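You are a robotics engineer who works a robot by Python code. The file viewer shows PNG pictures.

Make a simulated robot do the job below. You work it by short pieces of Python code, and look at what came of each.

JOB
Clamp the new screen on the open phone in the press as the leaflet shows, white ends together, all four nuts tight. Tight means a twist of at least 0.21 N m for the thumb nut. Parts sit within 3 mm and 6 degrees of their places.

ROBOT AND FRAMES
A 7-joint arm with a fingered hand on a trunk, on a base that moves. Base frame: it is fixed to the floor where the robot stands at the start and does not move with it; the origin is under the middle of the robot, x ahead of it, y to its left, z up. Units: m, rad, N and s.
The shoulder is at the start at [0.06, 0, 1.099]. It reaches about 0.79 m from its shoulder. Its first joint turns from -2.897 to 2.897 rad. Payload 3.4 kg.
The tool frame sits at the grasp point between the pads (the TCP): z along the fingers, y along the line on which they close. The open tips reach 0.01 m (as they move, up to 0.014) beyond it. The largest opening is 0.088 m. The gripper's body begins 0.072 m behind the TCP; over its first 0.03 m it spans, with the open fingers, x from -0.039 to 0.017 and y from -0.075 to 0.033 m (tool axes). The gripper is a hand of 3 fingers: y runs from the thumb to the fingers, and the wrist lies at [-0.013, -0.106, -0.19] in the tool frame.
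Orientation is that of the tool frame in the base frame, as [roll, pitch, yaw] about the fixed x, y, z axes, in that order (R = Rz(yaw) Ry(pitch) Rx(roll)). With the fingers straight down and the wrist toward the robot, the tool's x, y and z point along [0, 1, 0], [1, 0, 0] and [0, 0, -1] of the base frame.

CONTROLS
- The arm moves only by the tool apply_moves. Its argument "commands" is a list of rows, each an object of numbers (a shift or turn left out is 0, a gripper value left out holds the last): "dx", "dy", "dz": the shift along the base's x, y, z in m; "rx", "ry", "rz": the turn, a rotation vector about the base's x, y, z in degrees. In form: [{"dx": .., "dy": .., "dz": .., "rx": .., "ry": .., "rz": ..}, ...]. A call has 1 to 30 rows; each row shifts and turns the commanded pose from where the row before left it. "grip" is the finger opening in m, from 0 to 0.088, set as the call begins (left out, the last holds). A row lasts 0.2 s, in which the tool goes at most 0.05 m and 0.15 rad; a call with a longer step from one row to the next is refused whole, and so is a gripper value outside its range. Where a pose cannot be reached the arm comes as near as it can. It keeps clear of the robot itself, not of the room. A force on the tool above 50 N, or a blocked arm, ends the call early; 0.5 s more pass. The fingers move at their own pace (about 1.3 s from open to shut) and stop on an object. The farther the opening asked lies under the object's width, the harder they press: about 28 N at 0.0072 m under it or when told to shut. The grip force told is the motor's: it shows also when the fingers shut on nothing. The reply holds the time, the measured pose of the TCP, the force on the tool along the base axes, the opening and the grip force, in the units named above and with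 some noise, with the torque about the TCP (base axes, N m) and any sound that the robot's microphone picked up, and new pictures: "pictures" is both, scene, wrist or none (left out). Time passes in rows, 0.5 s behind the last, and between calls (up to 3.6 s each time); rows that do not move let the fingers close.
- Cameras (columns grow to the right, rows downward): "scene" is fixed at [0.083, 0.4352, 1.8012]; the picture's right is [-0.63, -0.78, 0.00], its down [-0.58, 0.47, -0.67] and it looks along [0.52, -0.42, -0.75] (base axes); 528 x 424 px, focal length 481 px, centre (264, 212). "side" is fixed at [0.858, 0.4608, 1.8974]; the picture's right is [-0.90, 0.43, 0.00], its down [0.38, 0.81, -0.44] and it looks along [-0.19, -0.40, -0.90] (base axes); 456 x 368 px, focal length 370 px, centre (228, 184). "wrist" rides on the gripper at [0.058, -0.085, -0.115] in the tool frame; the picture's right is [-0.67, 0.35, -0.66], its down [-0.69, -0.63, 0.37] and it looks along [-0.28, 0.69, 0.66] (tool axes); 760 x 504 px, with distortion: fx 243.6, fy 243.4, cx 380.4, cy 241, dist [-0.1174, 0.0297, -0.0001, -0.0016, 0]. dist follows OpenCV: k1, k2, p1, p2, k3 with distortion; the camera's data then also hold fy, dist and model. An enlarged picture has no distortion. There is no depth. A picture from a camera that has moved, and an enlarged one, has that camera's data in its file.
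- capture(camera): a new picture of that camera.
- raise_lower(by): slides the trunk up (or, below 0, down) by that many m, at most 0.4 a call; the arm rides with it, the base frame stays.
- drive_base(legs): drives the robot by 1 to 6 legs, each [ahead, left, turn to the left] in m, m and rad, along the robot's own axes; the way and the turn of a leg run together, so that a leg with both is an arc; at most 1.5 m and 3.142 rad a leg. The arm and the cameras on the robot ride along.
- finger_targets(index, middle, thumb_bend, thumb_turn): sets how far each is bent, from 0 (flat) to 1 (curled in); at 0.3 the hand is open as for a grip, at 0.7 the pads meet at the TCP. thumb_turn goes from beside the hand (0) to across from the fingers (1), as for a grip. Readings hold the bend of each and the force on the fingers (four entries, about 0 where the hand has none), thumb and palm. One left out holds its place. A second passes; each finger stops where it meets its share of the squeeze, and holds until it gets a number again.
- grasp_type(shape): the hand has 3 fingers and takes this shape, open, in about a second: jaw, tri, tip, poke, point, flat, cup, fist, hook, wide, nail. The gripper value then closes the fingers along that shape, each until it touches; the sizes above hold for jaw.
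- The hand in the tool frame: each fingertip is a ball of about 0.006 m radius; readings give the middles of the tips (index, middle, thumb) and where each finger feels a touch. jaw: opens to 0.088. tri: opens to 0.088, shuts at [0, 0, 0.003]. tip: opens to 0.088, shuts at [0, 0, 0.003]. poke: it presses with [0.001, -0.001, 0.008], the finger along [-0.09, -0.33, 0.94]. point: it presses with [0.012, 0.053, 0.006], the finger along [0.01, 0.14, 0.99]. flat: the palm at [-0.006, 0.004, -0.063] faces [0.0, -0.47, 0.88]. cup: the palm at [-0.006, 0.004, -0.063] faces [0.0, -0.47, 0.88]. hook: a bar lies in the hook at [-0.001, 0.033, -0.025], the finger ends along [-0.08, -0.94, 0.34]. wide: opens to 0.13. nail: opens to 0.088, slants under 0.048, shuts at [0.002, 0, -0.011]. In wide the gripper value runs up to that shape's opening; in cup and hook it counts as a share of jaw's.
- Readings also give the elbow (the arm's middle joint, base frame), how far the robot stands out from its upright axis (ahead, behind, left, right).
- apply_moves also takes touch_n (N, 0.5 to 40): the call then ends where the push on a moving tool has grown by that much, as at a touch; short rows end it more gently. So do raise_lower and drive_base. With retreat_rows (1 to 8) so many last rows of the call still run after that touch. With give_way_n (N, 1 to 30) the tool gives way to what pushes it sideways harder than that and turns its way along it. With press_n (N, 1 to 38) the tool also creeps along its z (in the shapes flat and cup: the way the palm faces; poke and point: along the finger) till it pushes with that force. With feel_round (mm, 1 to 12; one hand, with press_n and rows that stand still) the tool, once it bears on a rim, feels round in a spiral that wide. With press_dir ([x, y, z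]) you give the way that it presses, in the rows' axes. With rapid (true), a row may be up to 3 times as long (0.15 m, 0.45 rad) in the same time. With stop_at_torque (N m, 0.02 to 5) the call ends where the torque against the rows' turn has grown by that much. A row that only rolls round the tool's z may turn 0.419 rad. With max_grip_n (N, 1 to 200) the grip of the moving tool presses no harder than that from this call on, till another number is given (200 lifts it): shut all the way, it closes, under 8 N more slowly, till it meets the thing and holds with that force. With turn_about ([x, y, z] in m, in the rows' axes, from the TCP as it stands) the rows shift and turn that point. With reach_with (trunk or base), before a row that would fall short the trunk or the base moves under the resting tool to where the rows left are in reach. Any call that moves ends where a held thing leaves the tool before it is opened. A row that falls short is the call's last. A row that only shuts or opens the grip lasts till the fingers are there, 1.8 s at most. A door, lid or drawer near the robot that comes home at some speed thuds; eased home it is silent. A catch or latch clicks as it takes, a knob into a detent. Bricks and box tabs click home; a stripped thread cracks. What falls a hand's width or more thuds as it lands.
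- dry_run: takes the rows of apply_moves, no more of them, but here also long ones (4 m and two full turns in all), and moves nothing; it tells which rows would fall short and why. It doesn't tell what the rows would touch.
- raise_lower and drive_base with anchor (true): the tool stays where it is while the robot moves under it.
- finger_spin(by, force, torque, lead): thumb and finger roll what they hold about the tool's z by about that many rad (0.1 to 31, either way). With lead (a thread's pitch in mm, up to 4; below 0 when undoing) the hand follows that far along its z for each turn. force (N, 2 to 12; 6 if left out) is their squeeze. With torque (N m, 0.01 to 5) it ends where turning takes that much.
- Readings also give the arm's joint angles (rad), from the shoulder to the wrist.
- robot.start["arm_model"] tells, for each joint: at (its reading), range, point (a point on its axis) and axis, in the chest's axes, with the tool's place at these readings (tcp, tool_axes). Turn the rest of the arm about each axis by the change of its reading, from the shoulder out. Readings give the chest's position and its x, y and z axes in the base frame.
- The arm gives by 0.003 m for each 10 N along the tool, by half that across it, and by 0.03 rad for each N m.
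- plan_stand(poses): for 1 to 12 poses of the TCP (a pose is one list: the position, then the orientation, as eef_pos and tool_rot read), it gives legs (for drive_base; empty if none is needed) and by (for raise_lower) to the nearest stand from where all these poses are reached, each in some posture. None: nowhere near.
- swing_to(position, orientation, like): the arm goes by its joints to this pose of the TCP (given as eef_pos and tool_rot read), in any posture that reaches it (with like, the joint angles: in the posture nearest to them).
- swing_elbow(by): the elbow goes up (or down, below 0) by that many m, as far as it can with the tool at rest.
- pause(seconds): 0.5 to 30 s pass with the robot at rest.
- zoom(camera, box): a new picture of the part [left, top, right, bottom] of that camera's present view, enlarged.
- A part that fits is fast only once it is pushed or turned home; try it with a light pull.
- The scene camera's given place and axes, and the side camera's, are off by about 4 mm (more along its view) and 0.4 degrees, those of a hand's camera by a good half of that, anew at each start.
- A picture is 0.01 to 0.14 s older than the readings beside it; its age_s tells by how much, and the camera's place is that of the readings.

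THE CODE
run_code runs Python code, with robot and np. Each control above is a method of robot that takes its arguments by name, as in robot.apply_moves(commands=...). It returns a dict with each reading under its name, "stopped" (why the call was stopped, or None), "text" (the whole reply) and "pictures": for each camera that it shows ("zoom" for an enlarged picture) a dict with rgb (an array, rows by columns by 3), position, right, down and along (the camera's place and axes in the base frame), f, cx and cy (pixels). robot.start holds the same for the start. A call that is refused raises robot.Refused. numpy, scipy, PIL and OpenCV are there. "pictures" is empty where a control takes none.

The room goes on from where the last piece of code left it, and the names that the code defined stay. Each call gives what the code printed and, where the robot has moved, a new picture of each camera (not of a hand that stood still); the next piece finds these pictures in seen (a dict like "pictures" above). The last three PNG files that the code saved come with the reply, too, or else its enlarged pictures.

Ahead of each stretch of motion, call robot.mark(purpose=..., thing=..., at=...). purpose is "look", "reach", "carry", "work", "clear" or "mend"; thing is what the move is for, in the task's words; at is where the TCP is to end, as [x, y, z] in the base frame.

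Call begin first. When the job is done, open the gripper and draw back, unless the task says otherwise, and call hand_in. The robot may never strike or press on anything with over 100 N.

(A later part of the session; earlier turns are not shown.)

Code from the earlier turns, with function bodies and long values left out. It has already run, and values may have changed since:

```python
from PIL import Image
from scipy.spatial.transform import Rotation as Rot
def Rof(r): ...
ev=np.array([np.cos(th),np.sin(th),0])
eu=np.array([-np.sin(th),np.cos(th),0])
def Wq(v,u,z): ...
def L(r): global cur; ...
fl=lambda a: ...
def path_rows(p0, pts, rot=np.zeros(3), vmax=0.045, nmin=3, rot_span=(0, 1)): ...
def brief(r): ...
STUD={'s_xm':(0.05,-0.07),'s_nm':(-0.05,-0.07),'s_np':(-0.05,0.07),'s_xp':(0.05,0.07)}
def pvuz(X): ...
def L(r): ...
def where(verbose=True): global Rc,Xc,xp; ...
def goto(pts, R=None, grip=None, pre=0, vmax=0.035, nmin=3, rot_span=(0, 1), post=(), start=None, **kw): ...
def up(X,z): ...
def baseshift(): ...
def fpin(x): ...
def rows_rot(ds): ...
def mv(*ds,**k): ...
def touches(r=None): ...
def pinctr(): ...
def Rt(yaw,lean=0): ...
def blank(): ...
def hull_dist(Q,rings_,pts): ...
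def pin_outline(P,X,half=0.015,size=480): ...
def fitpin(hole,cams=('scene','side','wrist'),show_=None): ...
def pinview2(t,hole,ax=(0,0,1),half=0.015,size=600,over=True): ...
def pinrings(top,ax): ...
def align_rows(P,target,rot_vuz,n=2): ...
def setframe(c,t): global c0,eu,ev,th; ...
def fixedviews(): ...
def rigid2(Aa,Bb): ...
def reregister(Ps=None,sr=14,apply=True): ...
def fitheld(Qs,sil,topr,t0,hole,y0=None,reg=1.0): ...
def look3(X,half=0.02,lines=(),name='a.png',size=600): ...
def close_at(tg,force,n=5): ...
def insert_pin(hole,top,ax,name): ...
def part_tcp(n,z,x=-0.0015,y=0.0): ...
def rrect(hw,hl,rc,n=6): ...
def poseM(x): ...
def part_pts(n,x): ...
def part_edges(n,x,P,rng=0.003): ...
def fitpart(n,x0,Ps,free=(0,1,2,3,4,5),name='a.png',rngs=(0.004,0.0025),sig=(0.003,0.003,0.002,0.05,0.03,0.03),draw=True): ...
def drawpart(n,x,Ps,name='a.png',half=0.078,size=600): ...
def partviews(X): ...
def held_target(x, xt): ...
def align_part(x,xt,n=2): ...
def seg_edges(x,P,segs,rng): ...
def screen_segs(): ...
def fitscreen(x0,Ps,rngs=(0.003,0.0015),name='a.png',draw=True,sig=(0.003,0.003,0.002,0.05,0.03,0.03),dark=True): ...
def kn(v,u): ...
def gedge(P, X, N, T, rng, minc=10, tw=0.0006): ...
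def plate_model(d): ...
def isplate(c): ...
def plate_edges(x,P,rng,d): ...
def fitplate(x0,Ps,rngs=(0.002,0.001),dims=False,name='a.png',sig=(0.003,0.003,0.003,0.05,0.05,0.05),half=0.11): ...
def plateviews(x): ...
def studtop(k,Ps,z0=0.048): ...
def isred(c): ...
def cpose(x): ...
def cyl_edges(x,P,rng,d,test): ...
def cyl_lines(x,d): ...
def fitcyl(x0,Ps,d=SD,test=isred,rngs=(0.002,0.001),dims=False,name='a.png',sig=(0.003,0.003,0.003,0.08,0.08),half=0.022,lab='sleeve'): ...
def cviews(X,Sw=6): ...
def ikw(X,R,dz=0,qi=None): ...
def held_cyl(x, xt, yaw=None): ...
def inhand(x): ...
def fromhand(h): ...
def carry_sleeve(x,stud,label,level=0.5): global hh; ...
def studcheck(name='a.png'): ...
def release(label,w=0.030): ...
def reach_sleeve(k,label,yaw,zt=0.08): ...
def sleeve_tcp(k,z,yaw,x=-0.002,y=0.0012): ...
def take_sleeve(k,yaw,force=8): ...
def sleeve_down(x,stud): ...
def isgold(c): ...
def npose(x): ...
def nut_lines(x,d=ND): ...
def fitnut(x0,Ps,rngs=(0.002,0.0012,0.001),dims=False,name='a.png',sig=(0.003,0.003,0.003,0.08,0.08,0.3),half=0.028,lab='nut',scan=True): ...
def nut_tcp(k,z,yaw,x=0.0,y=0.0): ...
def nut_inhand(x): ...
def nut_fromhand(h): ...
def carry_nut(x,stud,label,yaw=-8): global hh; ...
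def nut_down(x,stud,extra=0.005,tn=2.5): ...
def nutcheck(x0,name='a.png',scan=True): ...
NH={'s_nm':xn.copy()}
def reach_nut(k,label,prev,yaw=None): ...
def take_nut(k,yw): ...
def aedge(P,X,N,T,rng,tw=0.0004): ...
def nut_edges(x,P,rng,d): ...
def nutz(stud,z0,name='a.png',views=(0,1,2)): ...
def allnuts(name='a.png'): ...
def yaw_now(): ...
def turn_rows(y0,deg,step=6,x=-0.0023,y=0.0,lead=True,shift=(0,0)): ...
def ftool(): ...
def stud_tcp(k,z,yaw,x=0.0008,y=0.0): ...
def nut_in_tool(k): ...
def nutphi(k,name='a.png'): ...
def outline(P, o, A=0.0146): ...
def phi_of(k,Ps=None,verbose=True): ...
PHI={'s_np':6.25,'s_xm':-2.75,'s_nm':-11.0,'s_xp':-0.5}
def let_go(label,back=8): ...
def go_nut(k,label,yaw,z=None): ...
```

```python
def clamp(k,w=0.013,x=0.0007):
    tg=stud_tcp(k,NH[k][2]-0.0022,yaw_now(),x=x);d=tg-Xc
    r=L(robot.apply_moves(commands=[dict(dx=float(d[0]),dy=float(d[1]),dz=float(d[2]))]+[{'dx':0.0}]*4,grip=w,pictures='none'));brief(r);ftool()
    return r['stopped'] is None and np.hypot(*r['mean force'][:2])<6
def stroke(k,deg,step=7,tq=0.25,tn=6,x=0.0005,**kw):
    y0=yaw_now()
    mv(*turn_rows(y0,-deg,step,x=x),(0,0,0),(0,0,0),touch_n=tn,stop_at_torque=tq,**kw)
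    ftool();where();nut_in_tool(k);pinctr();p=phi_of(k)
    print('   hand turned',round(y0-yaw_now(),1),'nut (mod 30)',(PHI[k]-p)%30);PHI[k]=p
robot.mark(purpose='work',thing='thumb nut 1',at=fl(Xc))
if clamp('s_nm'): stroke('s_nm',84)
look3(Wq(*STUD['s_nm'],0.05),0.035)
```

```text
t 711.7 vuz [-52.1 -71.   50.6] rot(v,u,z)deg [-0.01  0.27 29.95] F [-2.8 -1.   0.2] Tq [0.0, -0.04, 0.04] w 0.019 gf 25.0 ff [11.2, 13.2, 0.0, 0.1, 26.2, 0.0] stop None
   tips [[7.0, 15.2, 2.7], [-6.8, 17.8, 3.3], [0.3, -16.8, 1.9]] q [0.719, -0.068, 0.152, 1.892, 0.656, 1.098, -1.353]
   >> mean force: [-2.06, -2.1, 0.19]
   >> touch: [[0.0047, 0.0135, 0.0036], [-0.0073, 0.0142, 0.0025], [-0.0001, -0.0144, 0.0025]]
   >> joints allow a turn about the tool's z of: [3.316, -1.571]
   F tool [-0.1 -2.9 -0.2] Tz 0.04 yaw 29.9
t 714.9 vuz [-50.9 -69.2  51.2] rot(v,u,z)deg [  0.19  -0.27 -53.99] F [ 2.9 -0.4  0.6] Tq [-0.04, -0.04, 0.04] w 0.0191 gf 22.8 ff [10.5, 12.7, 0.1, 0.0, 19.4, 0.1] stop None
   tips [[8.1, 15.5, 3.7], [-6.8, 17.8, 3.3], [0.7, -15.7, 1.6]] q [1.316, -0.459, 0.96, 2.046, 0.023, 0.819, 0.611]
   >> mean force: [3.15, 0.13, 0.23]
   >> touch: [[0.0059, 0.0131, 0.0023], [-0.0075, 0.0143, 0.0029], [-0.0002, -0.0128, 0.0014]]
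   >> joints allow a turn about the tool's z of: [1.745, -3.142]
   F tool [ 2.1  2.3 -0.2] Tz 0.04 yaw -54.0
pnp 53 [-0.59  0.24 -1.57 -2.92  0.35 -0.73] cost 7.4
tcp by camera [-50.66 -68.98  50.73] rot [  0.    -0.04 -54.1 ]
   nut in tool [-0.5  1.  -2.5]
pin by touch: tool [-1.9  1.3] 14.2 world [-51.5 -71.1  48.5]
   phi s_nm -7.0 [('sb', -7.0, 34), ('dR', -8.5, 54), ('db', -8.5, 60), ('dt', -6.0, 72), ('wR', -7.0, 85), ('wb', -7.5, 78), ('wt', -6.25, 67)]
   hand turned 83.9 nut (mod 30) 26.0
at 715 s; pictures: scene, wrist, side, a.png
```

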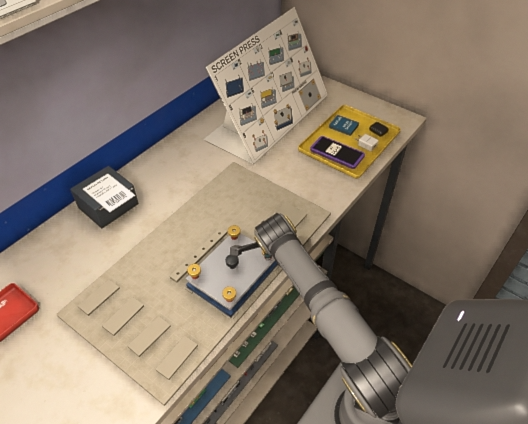

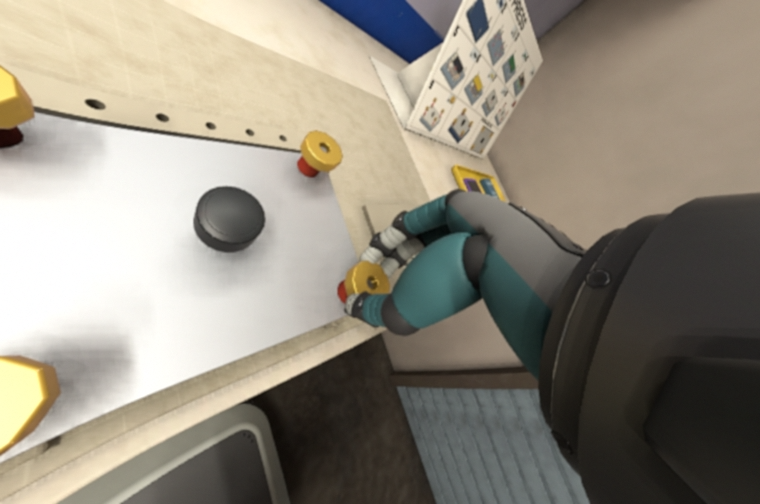

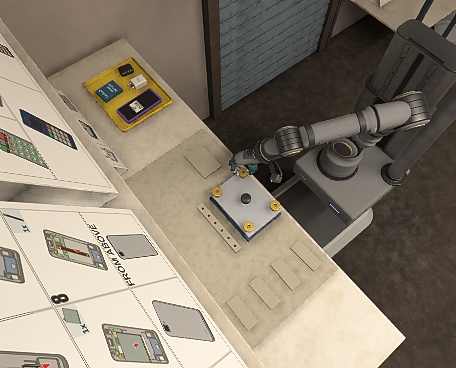

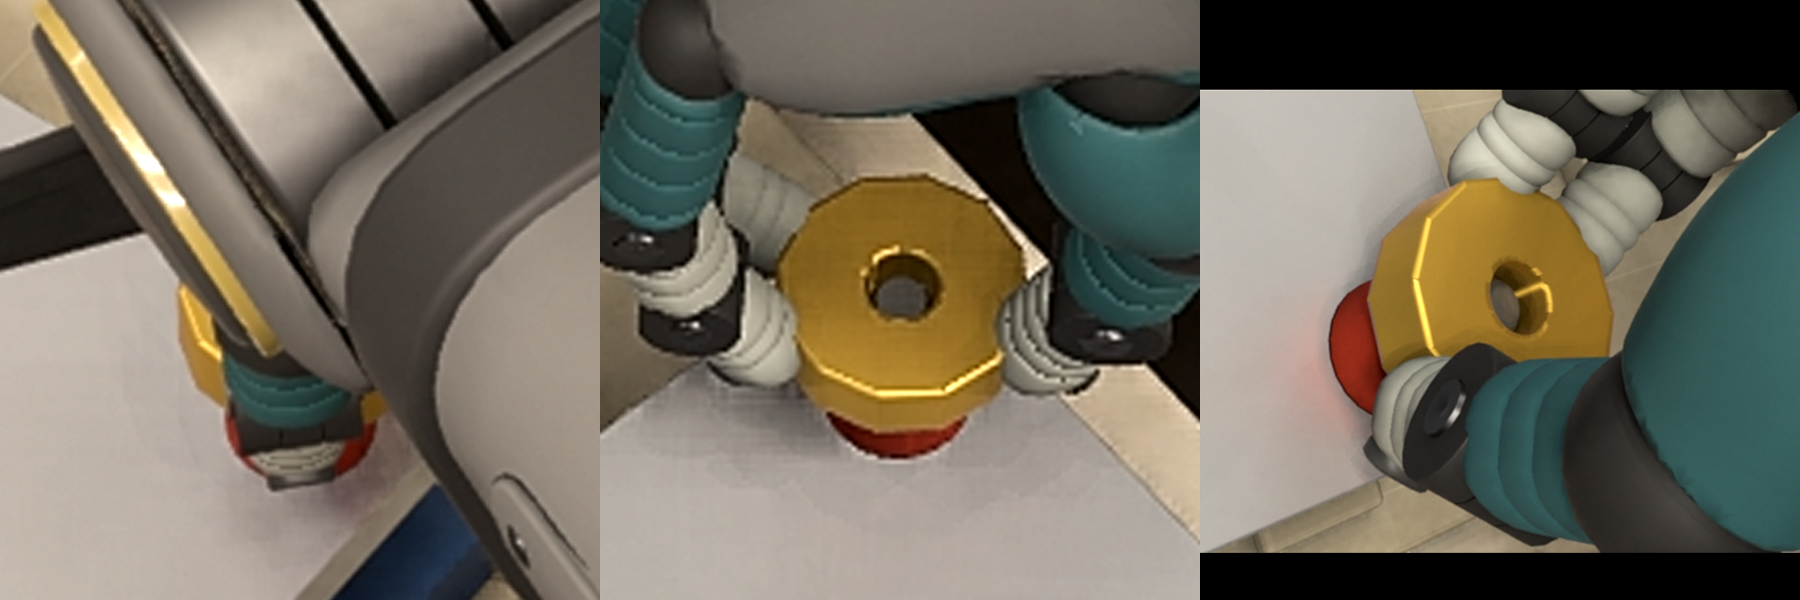

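```python
def rewind(k,yaw=30):
    y0=yaw_now();deg=yaw-y0;n=int(np.ceil(abs(deg)/8.4))
    tg=stud_tcp(k,NH[k][2]-0.0022,yaw,x=0.0007);d=pvuz(tg)-pvuz(Xc)
    rv=np.degrees(Rot.from_matrix(Rt(yaw)@Rof(cur).T).as_rotvec());rv=np.array([rv@ev,rv@eu,rv[2]])
    mv((0,0,0),(0,0,0),*[(*(d/n),*(rv/n))]*n,grip=0.037)
    where();nut_in_tool(k)
    return cur['stopped'] is None and max(cur['finger forces'])<1.5
NH['s_nm'][2]=0.0529
if rewind('s_nm') and clamp('s_nm'): stroke('s_nm',84)
print(cur['elbow'])
look3(Wq(*STUD['s_nm'],0.05),0.035)
```

```text
t 718.7 vuz [-49.6 -69.6  51.4] rot(v,u,z)deg [-0.49  0.26 30.29] F [-0.8 -0.1  0.5] Tq [0.04, 0.0, 0.05] w 0.0377 gf 0.1 ff [0.1, 0.0, 0.1, 0.1, 0.1, 0.0] stop None
   tips [[6.4, 23.7, 4.0], [-7.3, 24.5, 2.8], [-0.6, -25.6, 3.1]] q [0.66, -0.068, 0.098, 1.89, 0.651, 1.094, -1.356]
   >> joints allow a turn about the tool's z of: [3.316, -1.571]
pnp 36 [-0.65 -0.54 -0.82 -0.64 -3.6  -2.75] cost 7.1
tcp by camera [-50.22 -71.24  51.1 ] rot [-0.63  0.14 30.21]
   nut in tool [ 1.2  0.4 -1.8]
t 720.6 vuz [-50.7 -70.3  50.2] rot(v,u,z)deg [-0.32  0.31 30.23] F [-3.1  0.9  0.4] Tq [0.0, 0.01, 0.1] w 0.0188 gf 22.9 ff [10.8, 10.4, 0.0, 0.1, 22.7, 0.0] stop None
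   tips [[7.7, 15.1, 3.6], [-7.9, 17.2, 3.1], [0.9, -17.3, 2.5]] q [0.66, -0.07, 0.098, 1.895, 0.651, 1.094, -1.354]
   >> mean force: [-2.14, -1.02, -0.02]
   >> touch: [[0.005, 0.0128, 0.0029], [-0.0076, 0.0125, 0.0027], [0.0008, -0.014, 0.002]]
   >> joints allow a turn about the tool's z of: [3.316, -1.571]
   F tool [ 0.8 -2.2  0. ] Tz 0.1 yaw 30.2
t 724.2 vuz [-50.4 -69.1  50.2] rot(v,u,z)deg [  0.12   0.11 -53.65] F [ 3.2  0.8 -0.1] Tq [-0.02, -0.05, 0.17] w 0.0194 gf 24.9 ff [17.7, 14.3, 0.0, 0.0, 23.2, 0.0] stop None
   tips [[8.0, 15.1, 3.1], [-7.6, 17.3, 3.5], [-2.2, -15.6, 2.1]] q [1.278, -0.431, 0.939, 2.042, -0.019, 0.82, 0.639]
   >> mean force: [3.08, 1.63, 0.18]
   >> touch: [[0.0058, 0.0143, 0.0029], [-0.0062, 0.016, 0.0029], [-0.0015, -0.0125, 0.0025]]
   >> joints allow a turn about the tool's z of: [1.745, -3.142]
   F tool [ 3.2  1.4 -0.2] Tz 0.17 yaw -53.6
pnp 54 [ 0.98  1.15  0.01 -1.49  1.04 -1.09] cost 5.7
tcp by camera [-50.08 -68.18  50.35] rot [ -0.     0.17 -53.65]
   nut in tool [-1.5  1.2 -2.6]
pin by touch: tool [-2.1  2. ] 14.6 world [-50.5 -71.   47.6]
   phi s_nm 5.25 [('sb', 6.25, 33), ('dR', 6.25, 69), ('db', 4.5, 94), ('dt', 4.75, 78), ('wR', 5.0, 59), ('wb', 4.25, 78), ('wt', 5.5, 71)]
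   hand turned 83.9 nut (mod 30) 17.75
[0.1957, 0.1209, 1.1431]
at 724 s; pictures: scene, wrist, side, a.png
```

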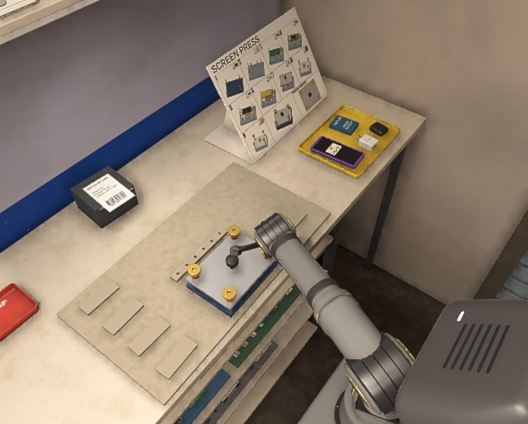

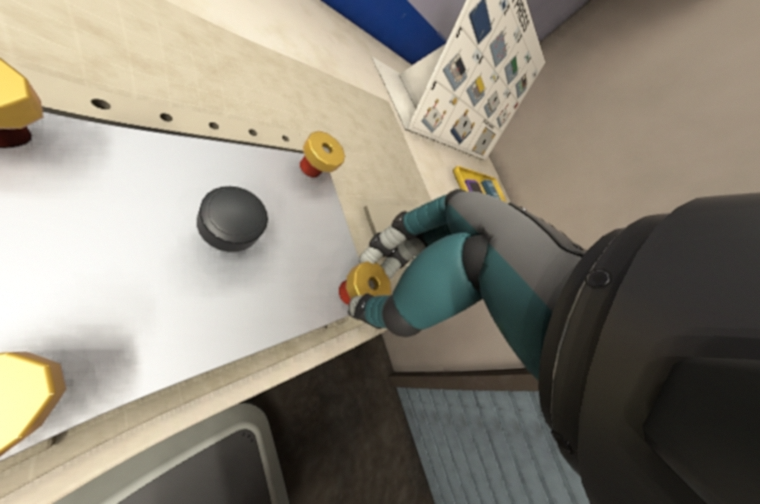

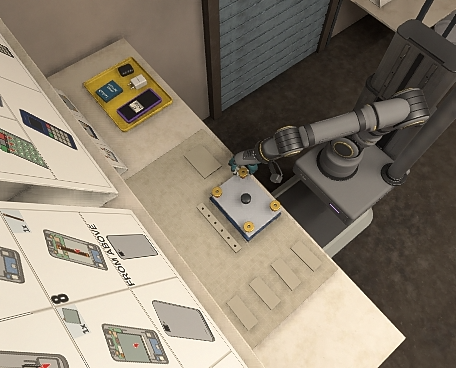

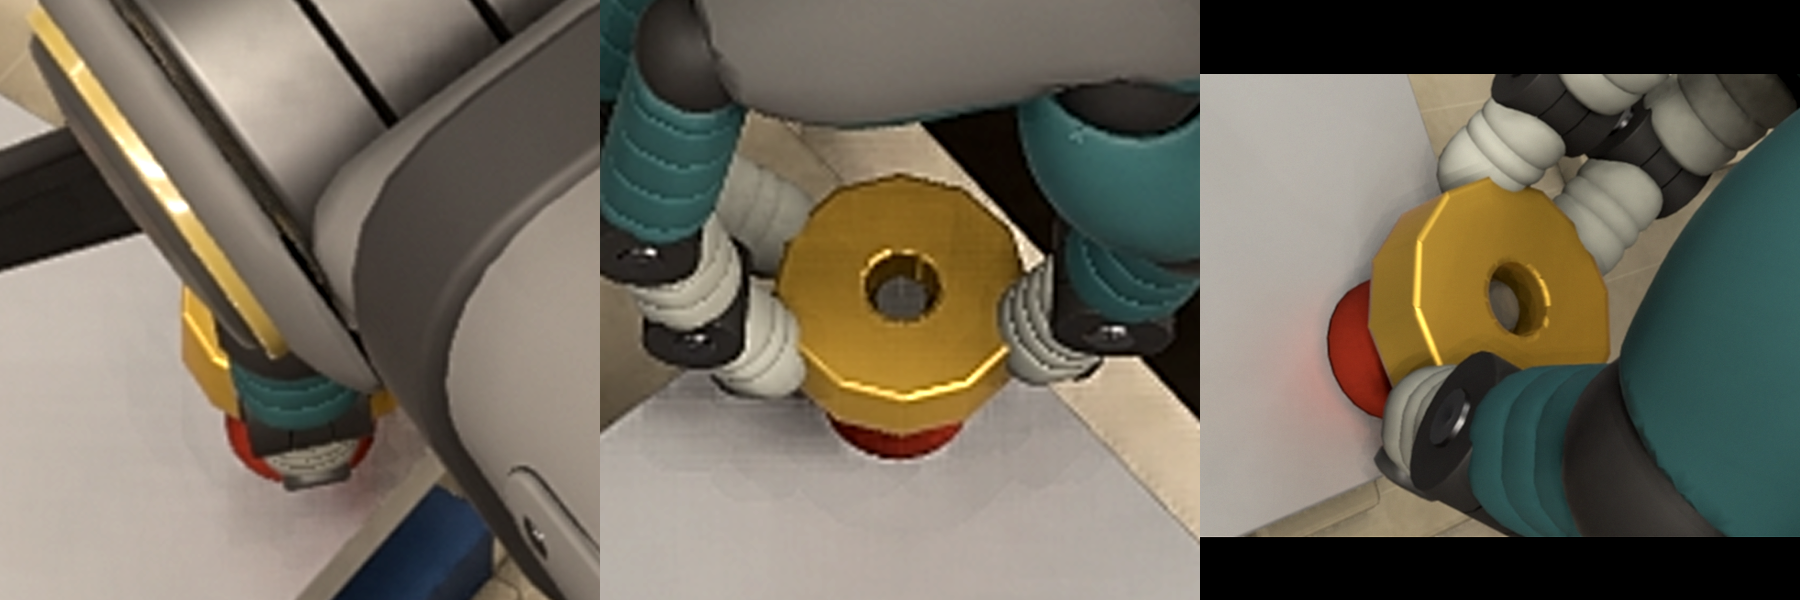

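```python
import inspect
robot.mark(purpose='work',thing='thumb nut 1',at=fl(Xc))
stroke('s_nm',49,step=7,tq=0.11,tn=6)
look3(Wq(-0.05,-0.07,0.05),0.05)
```

```text
t 726.1 vuz [-52.6 -69.7  51. ] rot(v,u,z)deg [ -0.05   0.24 -74.39] F [-0.7 -2.5 -0.3] Tq [0.0, -0.04, 0.34] w 0.019 gf 22.7 ff [15.7, 8.7, 0.0, 0.0, 24.0, 0.0] stop stopped in row 4: the torque grew by the amount asked; the commanded pose is now the measured one
   tips [[9.7, 16.1, 3.3], [-7.8, 16.3, 1.5], [-3.3, -16.5, 2.5]] q [1.545, -0.489, 1.211, 1.934, -0.084, 1.014, 1.021]
   >> touch: [[0.0062, 0.0142, 0.0034], [-0.0074, 0.0135, 0.0024], [-0.0018, -0.0127, 0.001]]
   >> joints allow a turn about the tool's z of: [1.396, -3.491]
   >> stopped in row 4: the torque grew by the amount asked; the commanded pose is now the measured one
   F tool [-1.4  2.2  0.3] Tz 0.34 yaw -74.4
pnp 44 [ 0.4   0.47  0.27 -2.5   2.9  -3.14] cost 5.7
tcp by camera [-52.41 -69.32  50.16] rot [ -0.15   0.42 -74.53]
   nut in tool [ 1.6  1.2 -2.8]
pin by touch: tool [0.  1.4] 14.2 world [-52.  -70.6  47.9]
   phi s_nm 4.75 [('dR', 4.75, 68), ('db', 4.75, 102), ('dt', 4.5, 90), ('wR', 5.75, 86), ('wb', 4.0, 94), ('wt', 4.75, 87)]
   hand turned 20.7 nut (mod 30) 0.5
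at 726 s; pictures: scene, wrist, side, a.png
```

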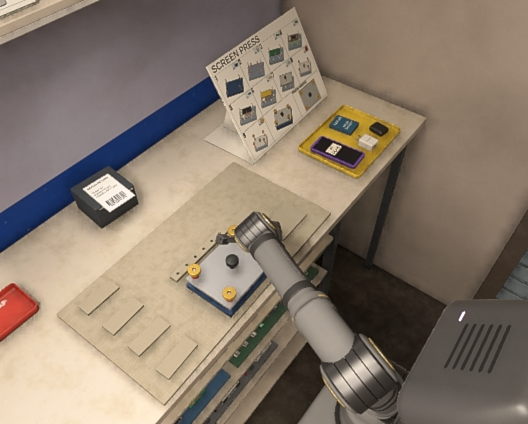

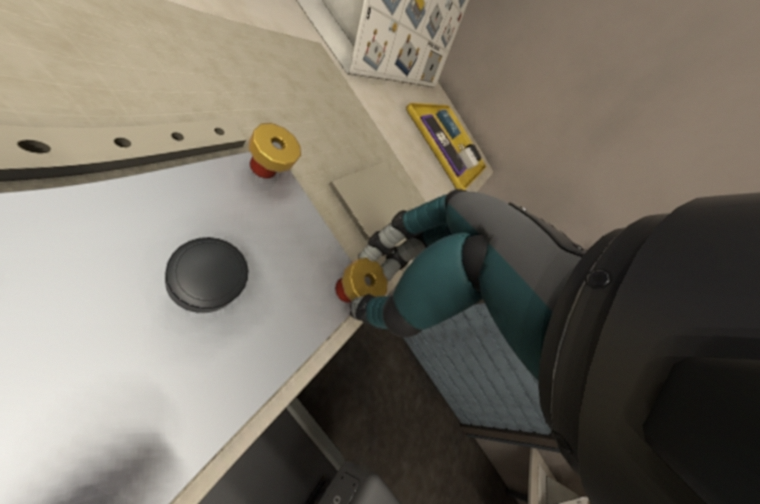

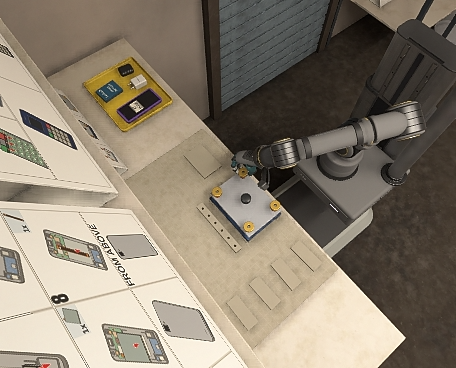

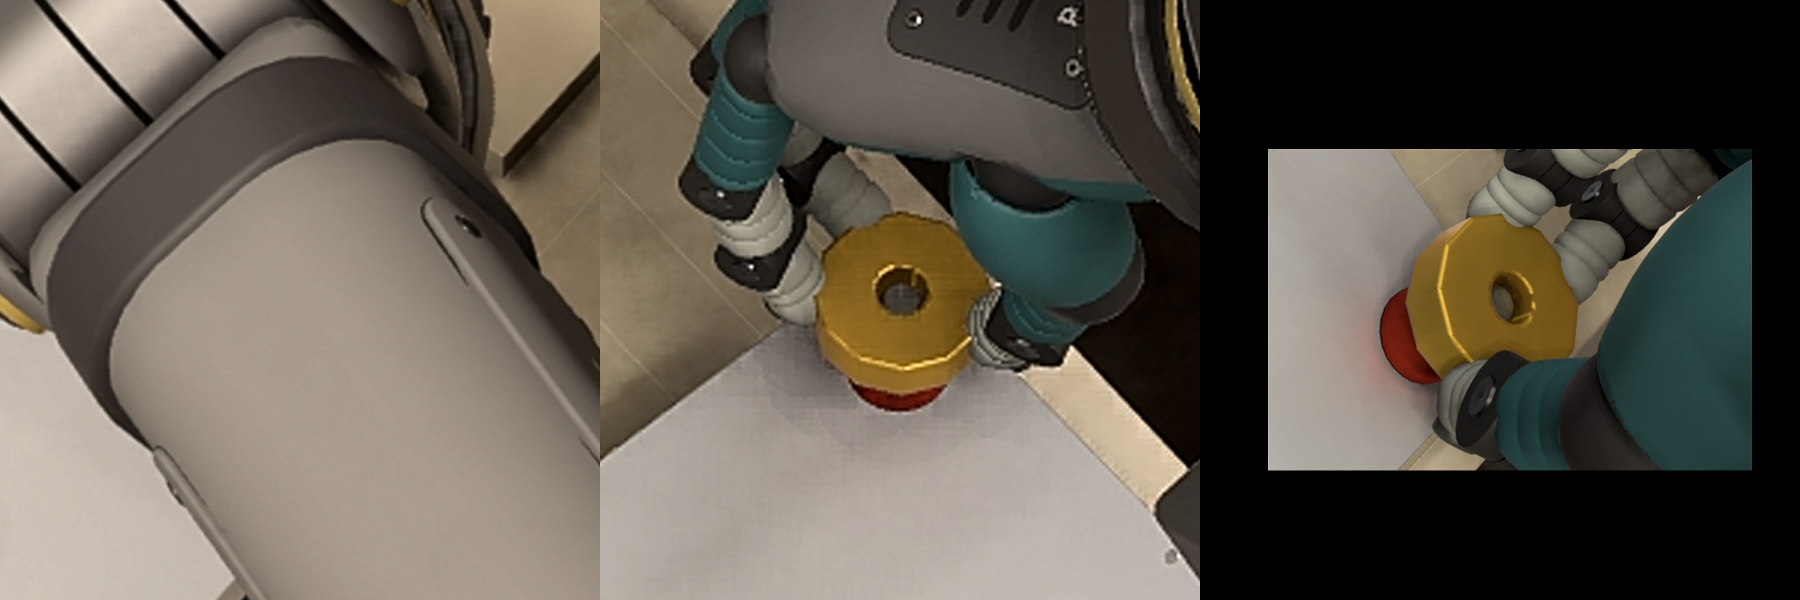

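```python
ok=let_go('thumb nut 1')
print(ok)
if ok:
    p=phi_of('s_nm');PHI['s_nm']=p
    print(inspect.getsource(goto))
look3(Wq(-0.05,-0.07,0.05),0.05)
```

```text
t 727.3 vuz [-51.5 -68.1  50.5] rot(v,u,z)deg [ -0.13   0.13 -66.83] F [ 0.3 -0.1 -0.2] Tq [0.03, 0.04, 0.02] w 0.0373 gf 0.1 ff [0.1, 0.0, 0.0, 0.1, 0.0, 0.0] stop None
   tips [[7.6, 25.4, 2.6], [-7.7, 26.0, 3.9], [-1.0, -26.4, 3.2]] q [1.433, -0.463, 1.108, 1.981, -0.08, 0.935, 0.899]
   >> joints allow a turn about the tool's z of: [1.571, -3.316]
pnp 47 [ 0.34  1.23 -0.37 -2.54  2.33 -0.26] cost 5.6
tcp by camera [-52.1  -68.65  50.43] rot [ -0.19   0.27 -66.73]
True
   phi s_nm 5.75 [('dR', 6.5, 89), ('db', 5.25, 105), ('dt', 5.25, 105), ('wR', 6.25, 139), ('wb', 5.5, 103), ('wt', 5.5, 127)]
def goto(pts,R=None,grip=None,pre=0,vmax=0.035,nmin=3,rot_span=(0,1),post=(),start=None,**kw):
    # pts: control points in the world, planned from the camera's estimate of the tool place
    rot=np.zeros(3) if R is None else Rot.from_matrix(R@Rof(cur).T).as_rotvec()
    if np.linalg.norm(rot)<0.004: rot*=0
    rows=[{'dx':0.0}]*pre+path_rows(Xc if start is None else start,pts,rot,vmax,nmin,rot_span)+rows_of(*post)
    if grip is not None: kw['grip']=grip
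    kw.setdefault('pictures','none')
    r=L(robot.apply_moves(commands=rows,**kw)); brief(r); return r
at 727 s; pictures: scene, wrist, side, a.png
```

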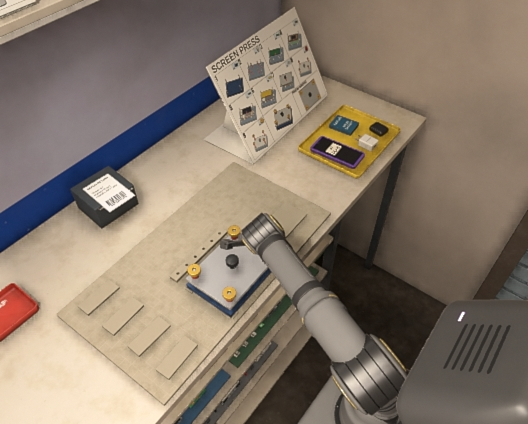

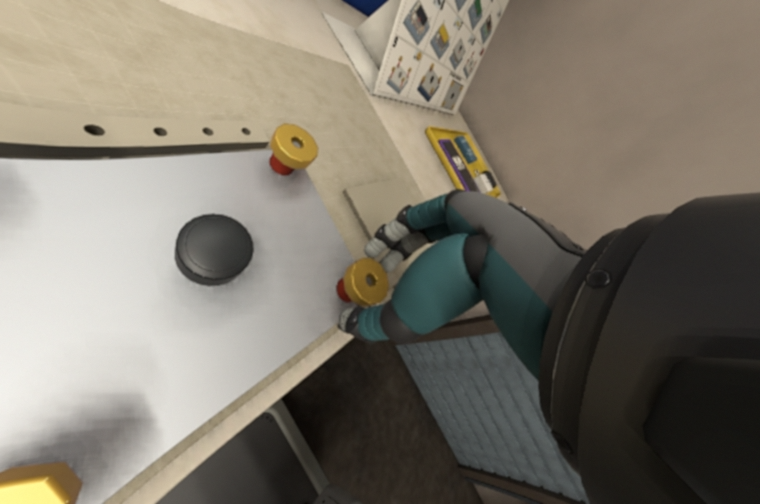

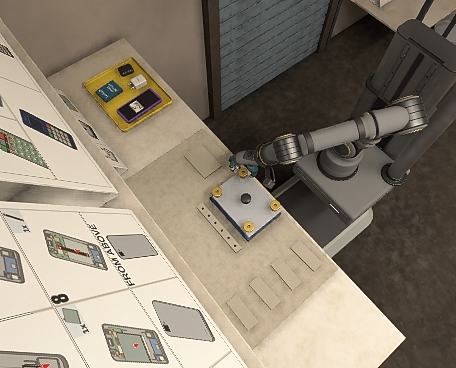

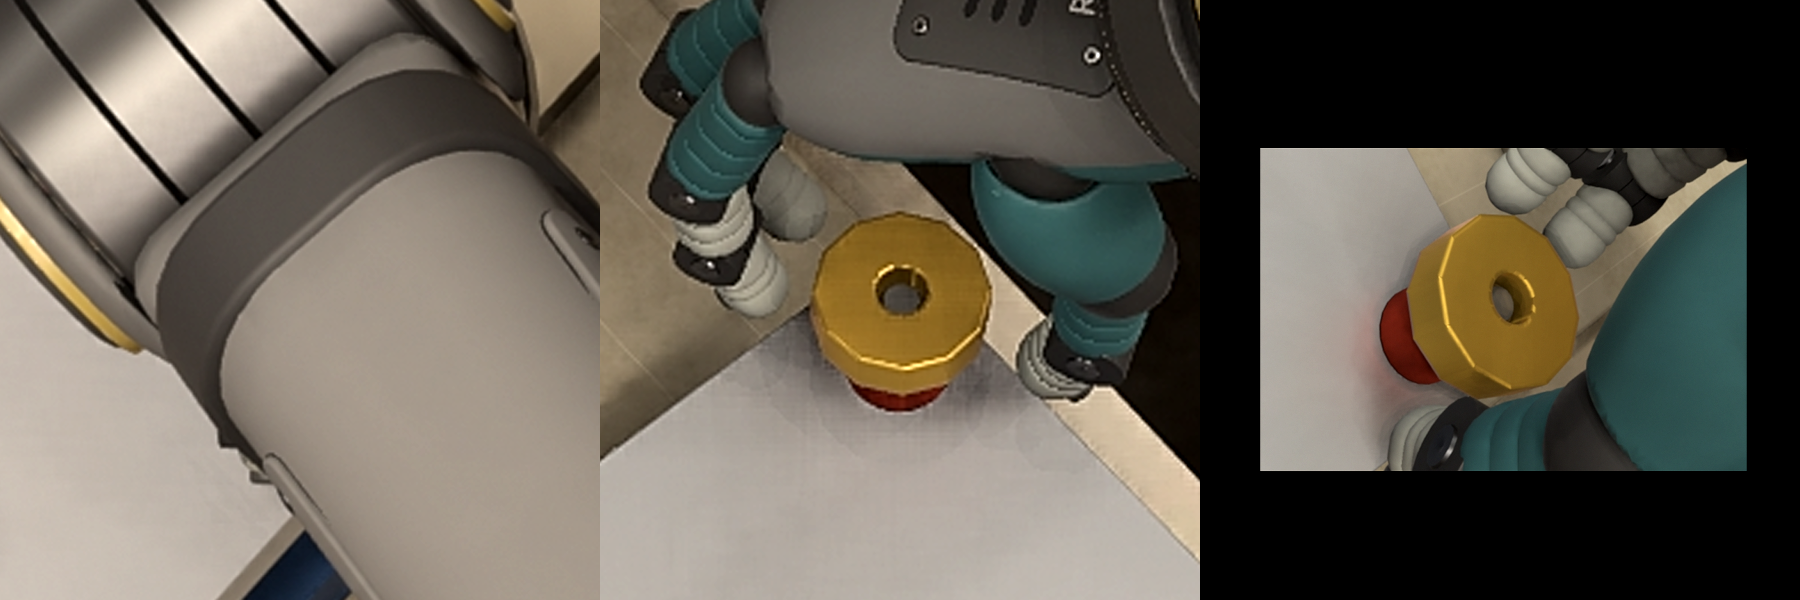

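```python
k='s_xp';yaw=30
tg=stud_tcp(k,NH[k][2]-0.0022,yaw)
a=up(Xc,0.082);b=up(tg,0.082)
pts=[up(Xc,0.072),a*0.95+b*0.05,(a+b)/2,a*0.05+b*0.95,up(tg,0.070),tg]
rot=Rot.from_matrix(Rt(yaw)@Rof(cur).T).as_rotvec()
rows=path_rows(Xc,pts,rot,0.028,3,(0.15,0.8))
print(len(rows))
for r in rows: print({a:round(b,4) for a,b in r.items()})
print(robot.dry_run(commands=rows)['text'])
print(robot.dry_run(commands=rows+[{'rz':-8}]*min(10,30-len(rows)))['text'])
```

```text
30
{'dx': 0.0, 'dy': 0.0, 'dz': 0.0007, 'rx': 0.0, 'ry': -0.0, 'rz': 0.0}
{'dx': 0.0, 'dy': 0.0, 'dz': 0.0021, 'rx': 0.0, 'ry': -0.0, 'rz': 0.0}
{'dx': 0.0, 'dy': 0.0001, 'dz': 0.0033, 'rx': 0.0, 'ry': -0.0, 'rz': 0.0}
{'dx': 0.0001, 'dy': 0.0002, 'dz': 0.0045, 'rx': 0.0, 'ry': -0.0, 'rz': 0.0}
{'dx': 0.0002, 'dy': 0.0005, 'dz': 0.0055, 'rx': 0.0, 'ry': -0.0, 'rz': 0.0}
{'dx': 0.0005, 'dy': 0.0013, 'dz': 0.0064, 'rx': 0.0, 'ry': -0.0, 'rz': 0.0}
{'dx': 0.0016, 'dy': 0.0041, 'dz': 0.0056, 'rx': 0.0, 'ry': -0.0, 'rz': 0.0}
{'dx': 0.003, 'dy': 0.0074, 'dz': 0.0019, 'rx': 0.0075, 'ry': -0.002, 'rz': 3.7848}
{'dx': 0.0033, 'dy': 0.0082, 'dz': 0.0009, 'rx': 0.0119, 'ry': -0.0032, 'rz': 6.0468}
{'dx': 0.0035, 'dy': 0.0087, 'dz': 0.0005, 'rx': 0.0127, 'ry': -0.0034, 'rz': 6.4441}
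{'dx': 0.0037, 'dy': 0.0092, 'dz': 0.0002, 'rx': 0.0134, 'ry': -0.0036, 'rz': 6.7751}
{'dx': 0.0039, 'dy': 0.0096, 'dz': 0.0, 'rx': 0.0139, 'ry': -0.0037, 'rz': 7.0399}
{'dx': 0.004, 'dy': 0.0098, 'dz': 0.0, 'rx': 0.0143, 'ry': -0.0038, 'rz': 7.2386}
{'dx': 0.004, 'dy': 0.01, 'dz': 0.0, 'rx': 0.0146, 'ry': -0.0039, 'rz': 7.371}
{'dx': 0.0041, 'dy': 0.0101, 'dz': 0.0, 'rx': 0.0147, 'ry': -0.004, 'rz': 7.4372}
{'dx': 0.0041, 'dy': 0.0101, 'dz': 0.0, 'rx': 0.0147, 'ry': -0.004, 'rz': 7.4372}
{'dx': 0.004, 'dy': 0.01, 'dz': -0.0, 'rx': 0.0146, 'ry': -0.0039, 'rz': 7.371}
{'dx': 0.004, 'dy': 0.0098, 'dz': -0.0, 'rx': 0.0143, 'ry': -0.0038, 'rz': 7.2386}
{'dx': 0.0039, 'dy': 0.0096, 'dz': -0.0, 'rx': 0.0139, 'ry': -0.0037, 'rz': 7.0399}
{'dx': 0.0037, 'dy': 0.0092, 'dz': -0.0002, 'rx': 0.0134, 'ry': -0.0036, 'rz': 6.7751}
{'dx': 0.0035, 'dy': 0.0087, 'dz': -0.0005, 'rx': 0.0127, 'ry': -0.0034, 'rz': 6.4441}
{'dx': 0.0033, 'dy': 0.0082, 'dz': -0.001, 'rx': 0.0047, 'ry': -0.0013, 'rz': 2.3834}
{'dx': 0.003, 'dy': 0.0073, 'dz': -0.002, 'rx': 0.0, 'ry': -0.0, 'rz': 0.0}
{'dx': 0.0018, 'dy': 0.0045, 'dz': -0.0052, 'rx': 0.0, 'ry': -0.0, 'rz': 0.0}
{'dx': 0.0006, 'dy': 0.0015, 'dz': -0.0063, 'rx': 0.0, 'ry': -0.0, 'rz': 0.0}
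{'dx': 0.0003, 'dy': 0.0006, 'dz': -0.0055, 'rx': 0.0, 'ry': -0.0, 'rz': 0.0}
{'dx': 0.0001, 'dy': 0.0003, 'dz': -0.0045, 'rx': 0.0, 'ry': -0.0, 'rz': 0.0}
{'dx': 0.0, 'dy': 0.0001, 'dz': -0.0033, 'rx': 0.0, 'ry': -0.0, 'rz': 0.0}
{'dx': 0.0, 'dy': 0.0, 'dz': -0.0021, 'rx': 0.0, 'ry': -0.0, 'rz': 0.0}
{'dx': 0.0, 'dy': 0.0, 'dz': -0.0007, 'rx': 0.0, 'ry': -0.0, 'rz': 0.0}
every row is in reach
fingertips at the last pose, as now bent (base frame): [[0.666, 0.192, 0.921], [0.678, 0.181, 0.92], [0.636, 0.15, 0.922]]
every row is in reach
fingertips at the last pose, as now bent (base frame): [[0.666, 0.192, 0.921], [0.678, 0.181, 0.92], [0.636, 0.15, 0.922]]
at 727 s; pictures: scene, wrist, side
```

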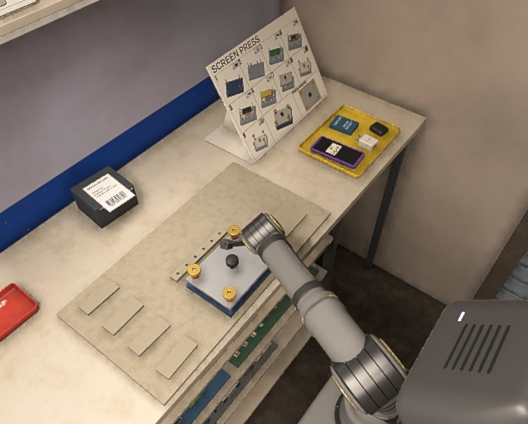

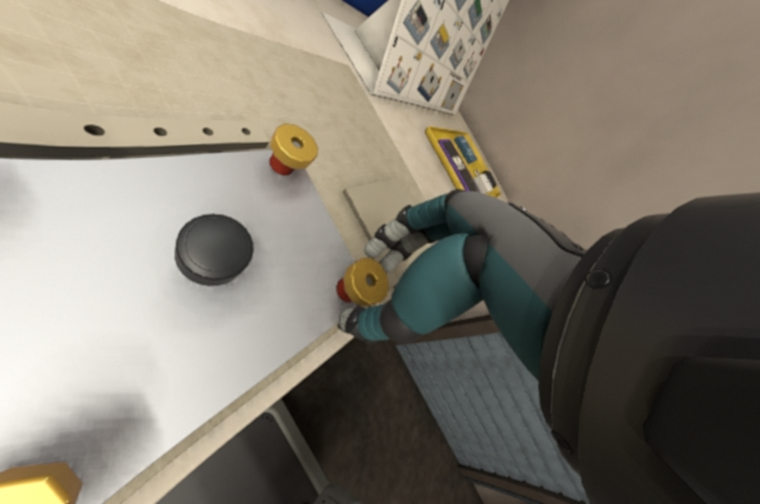

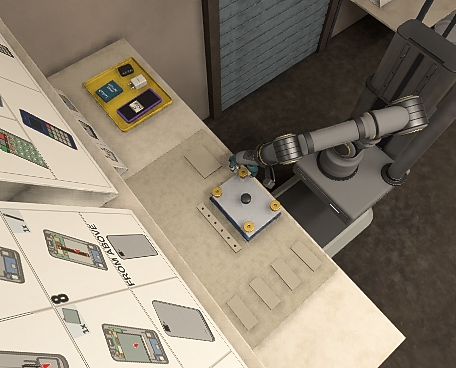

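```python
go_nut('s_xp','thumb nut 2',30)
p=phi_of('s_xp');PHI['s_xp']=p
look3(Wq(0.05,0.07,0.05),0.05)
```

```text
t 733.7 vuz [49.7 68.3 50.3] rot(v,u,z)deg [-0.38  0.29 29.83] F [ 0.1 -0.   1.3] Tq [-0.01, -0.03, -0.02] w 0.038 gf 0.2 ff [0.0, 0.1, 0.0, 0.0, 0.1, 0.0] stop None
   tips [[6.7, 24.5, 3.4], [-8.0, 24.9, 3.9], [0.2, -24.6, 1.6]] q [0.696, 0.148, 0.668, 1.681, 0.342, 0.829, -0.77]
   >> joints allow a turn about the tool's z of: [2.443, -1.571]
pnp 66 [-0.31  0.17  0.88 -1.31 -2.38  0.89] cost 8.4
tcp by camera [51.05 67.29 50.53] rot [-0.48  0.24 29.95]
   nut in tool [ 3.1 -0.  -2.3]
   phi s_xp -0.25 [('sR', -0.75, 134), ('sb', 0.75, 114), ('st', 0.25, 96), ('wR', -2.75, 81), ('wb', 0.75, 85), ('wt', 0.5, 67)]
at 734 s; pictures: scene, wrist, side, a.png
```

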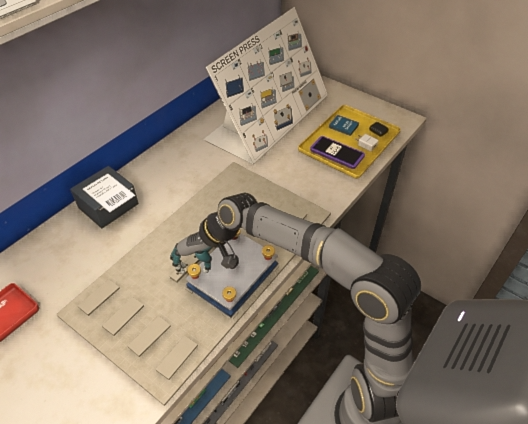

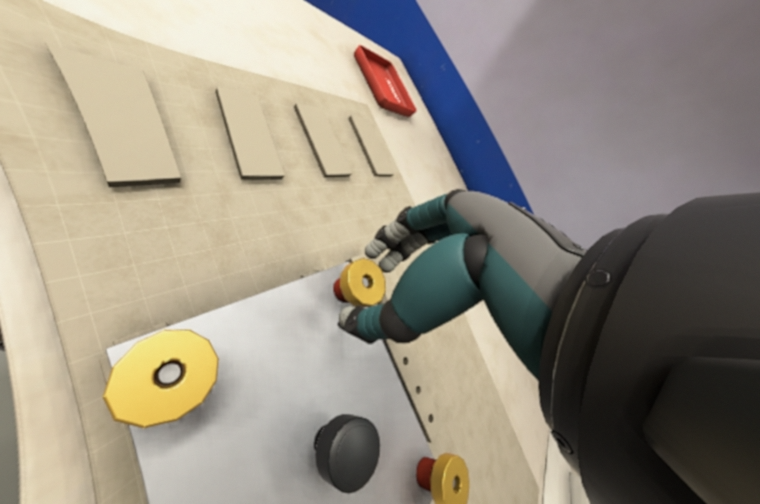

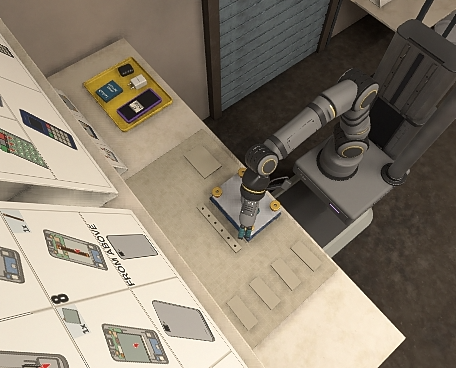

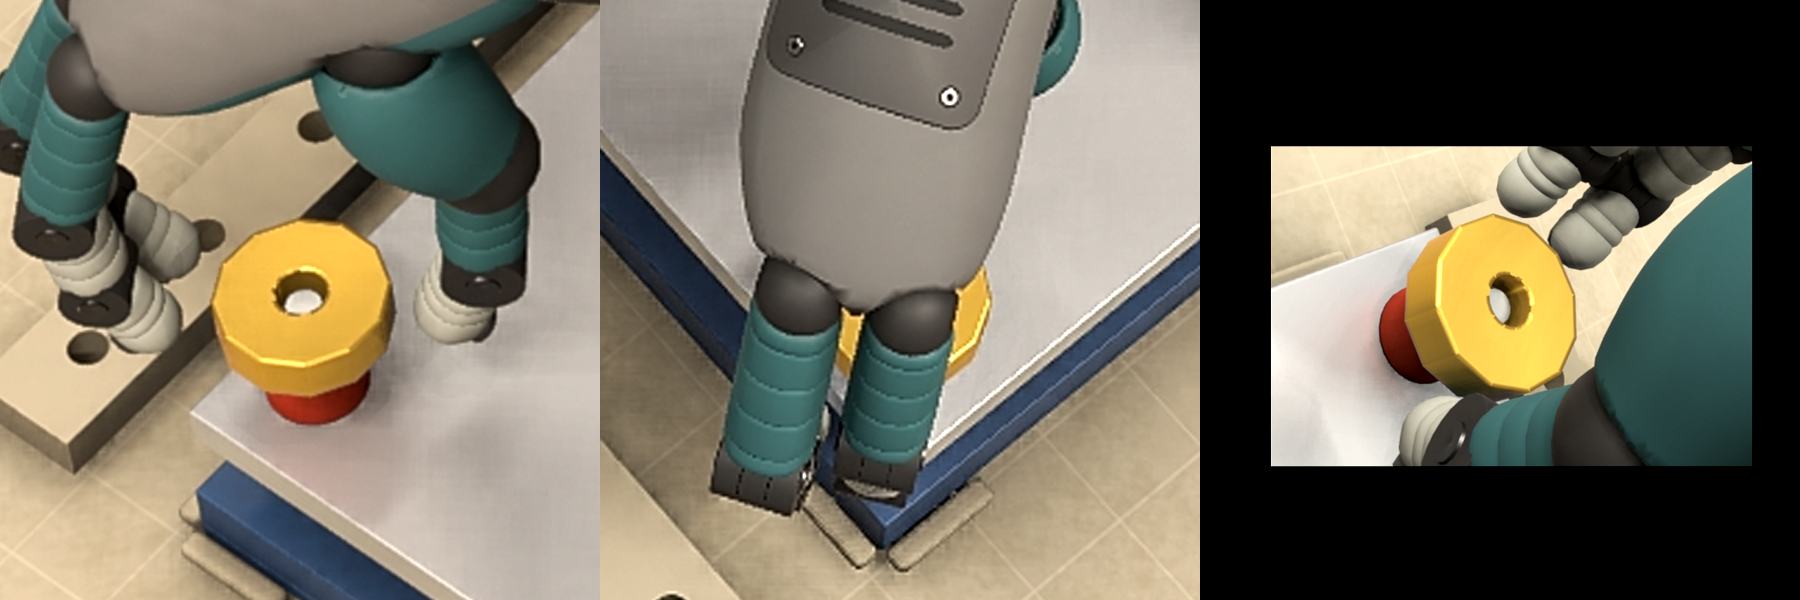

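```python
robot.mark(purpose='work',thing='thumb nut 2',at=fl(stud_tcp('s_xp',NH['s_xp'][2]-0.0022,30)))
ok=clamp('s_xp');print(ok)
if ok:
    stroke('s_xp',98,step=7,tq=0.18,tn=6)
look3(Wq(0.05,0.07,0.05),0.05)
```

```text
t 735.3 vuz [50.7 69.7 50.7] rot(v,u,z)deg [-0.36  0.24 29.83] F [ 1.8 -2.7 -0.4] Tq [0.03, -0.01, -0.05] w 0.0171 gf 21.0 ff [12.8, 10.9, 0.0, 0.0, 24.1, 0.1] stop None
   tips [[8.2, 16.3, 4.9], [-7.9, 13.9, 3.8], [-1.3, -17.5, 2.2]] q [0.696, 0.141, 0.668, 1.689, 0.347, 0.826, -0.77]
   >> mean force: [0.66, -1.14, -0.19]
   >> touch: [[0.0087, 0.0126, 0.0034], [-0.0054, 0.0119, 0.0033], [0.0003, -0.0142, 0.0019]]
   >> joints allow a turn about the tool's z of: [2.443, -1.571]
   F tool [-1.3 -0.3  0.2] Tz -0.05 yaw 29.8
True
t 740.5 vuz [48.5 67.6 49. ] rot(v,u,z)deg [  0.17  -0.06 -58.35] F [-2.  -4.  -0.4] Tq [-0.02, -0.02, 0.17] w 0.0191 gf 18.4 ff [12.6, 9.0, 0.0, 0.1, 18.4, 0.0] stop stopped in row 14: the torque grew by the amount asked; the commanded pose is now the measured one
   tips [[7.0, 16.8, 3.0], [-6.7, 14.4, 2.4], [1.4, -18.0, 1.8]] q [0.262, 0.276, 0.661, 1.55, -0.831, 1.318, 1.562]
   >> touch: [[0.0061, 0.0135, 0.003], [-0.0051, 0.0122, 0.0034], [0.0014, -0.0134, 0.0023]]
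   >> joints allow a turn about the tool's z of: [0.873, -3.142]
   >> stopped in row 14: the torque grew by the amount asked; the commanded pose is now the measured one
   F tool [-3.8  2.4  0.4] Tz 0.17 yaw -58.3
pnp 80 [ 0.33  1.76 -0.25 -1.98  0.35 -3.73] cost 8.0
tcp by camera [47.99 68.99 49.88] rot [ -0.12   0.04 -58.55]
   nut in tool [ 1.8 -0.  -2.9]
pin by touch: tool [1.9 0.4] 13.8 world [49.8 69.7 47. ]
   phi s_xp 8.0 [('dR', 10.0, 45), ('db', 8.25, 72), ('dt', 8.25, 80), ('wR', 9.25, 73), ('wb', 7.25, 79), ('wt', 7.75, 80)]
   hand turned 88.2 nut (mod 30) 21.75
at 741 s; pictures: scene, wrist, side, a.png
```

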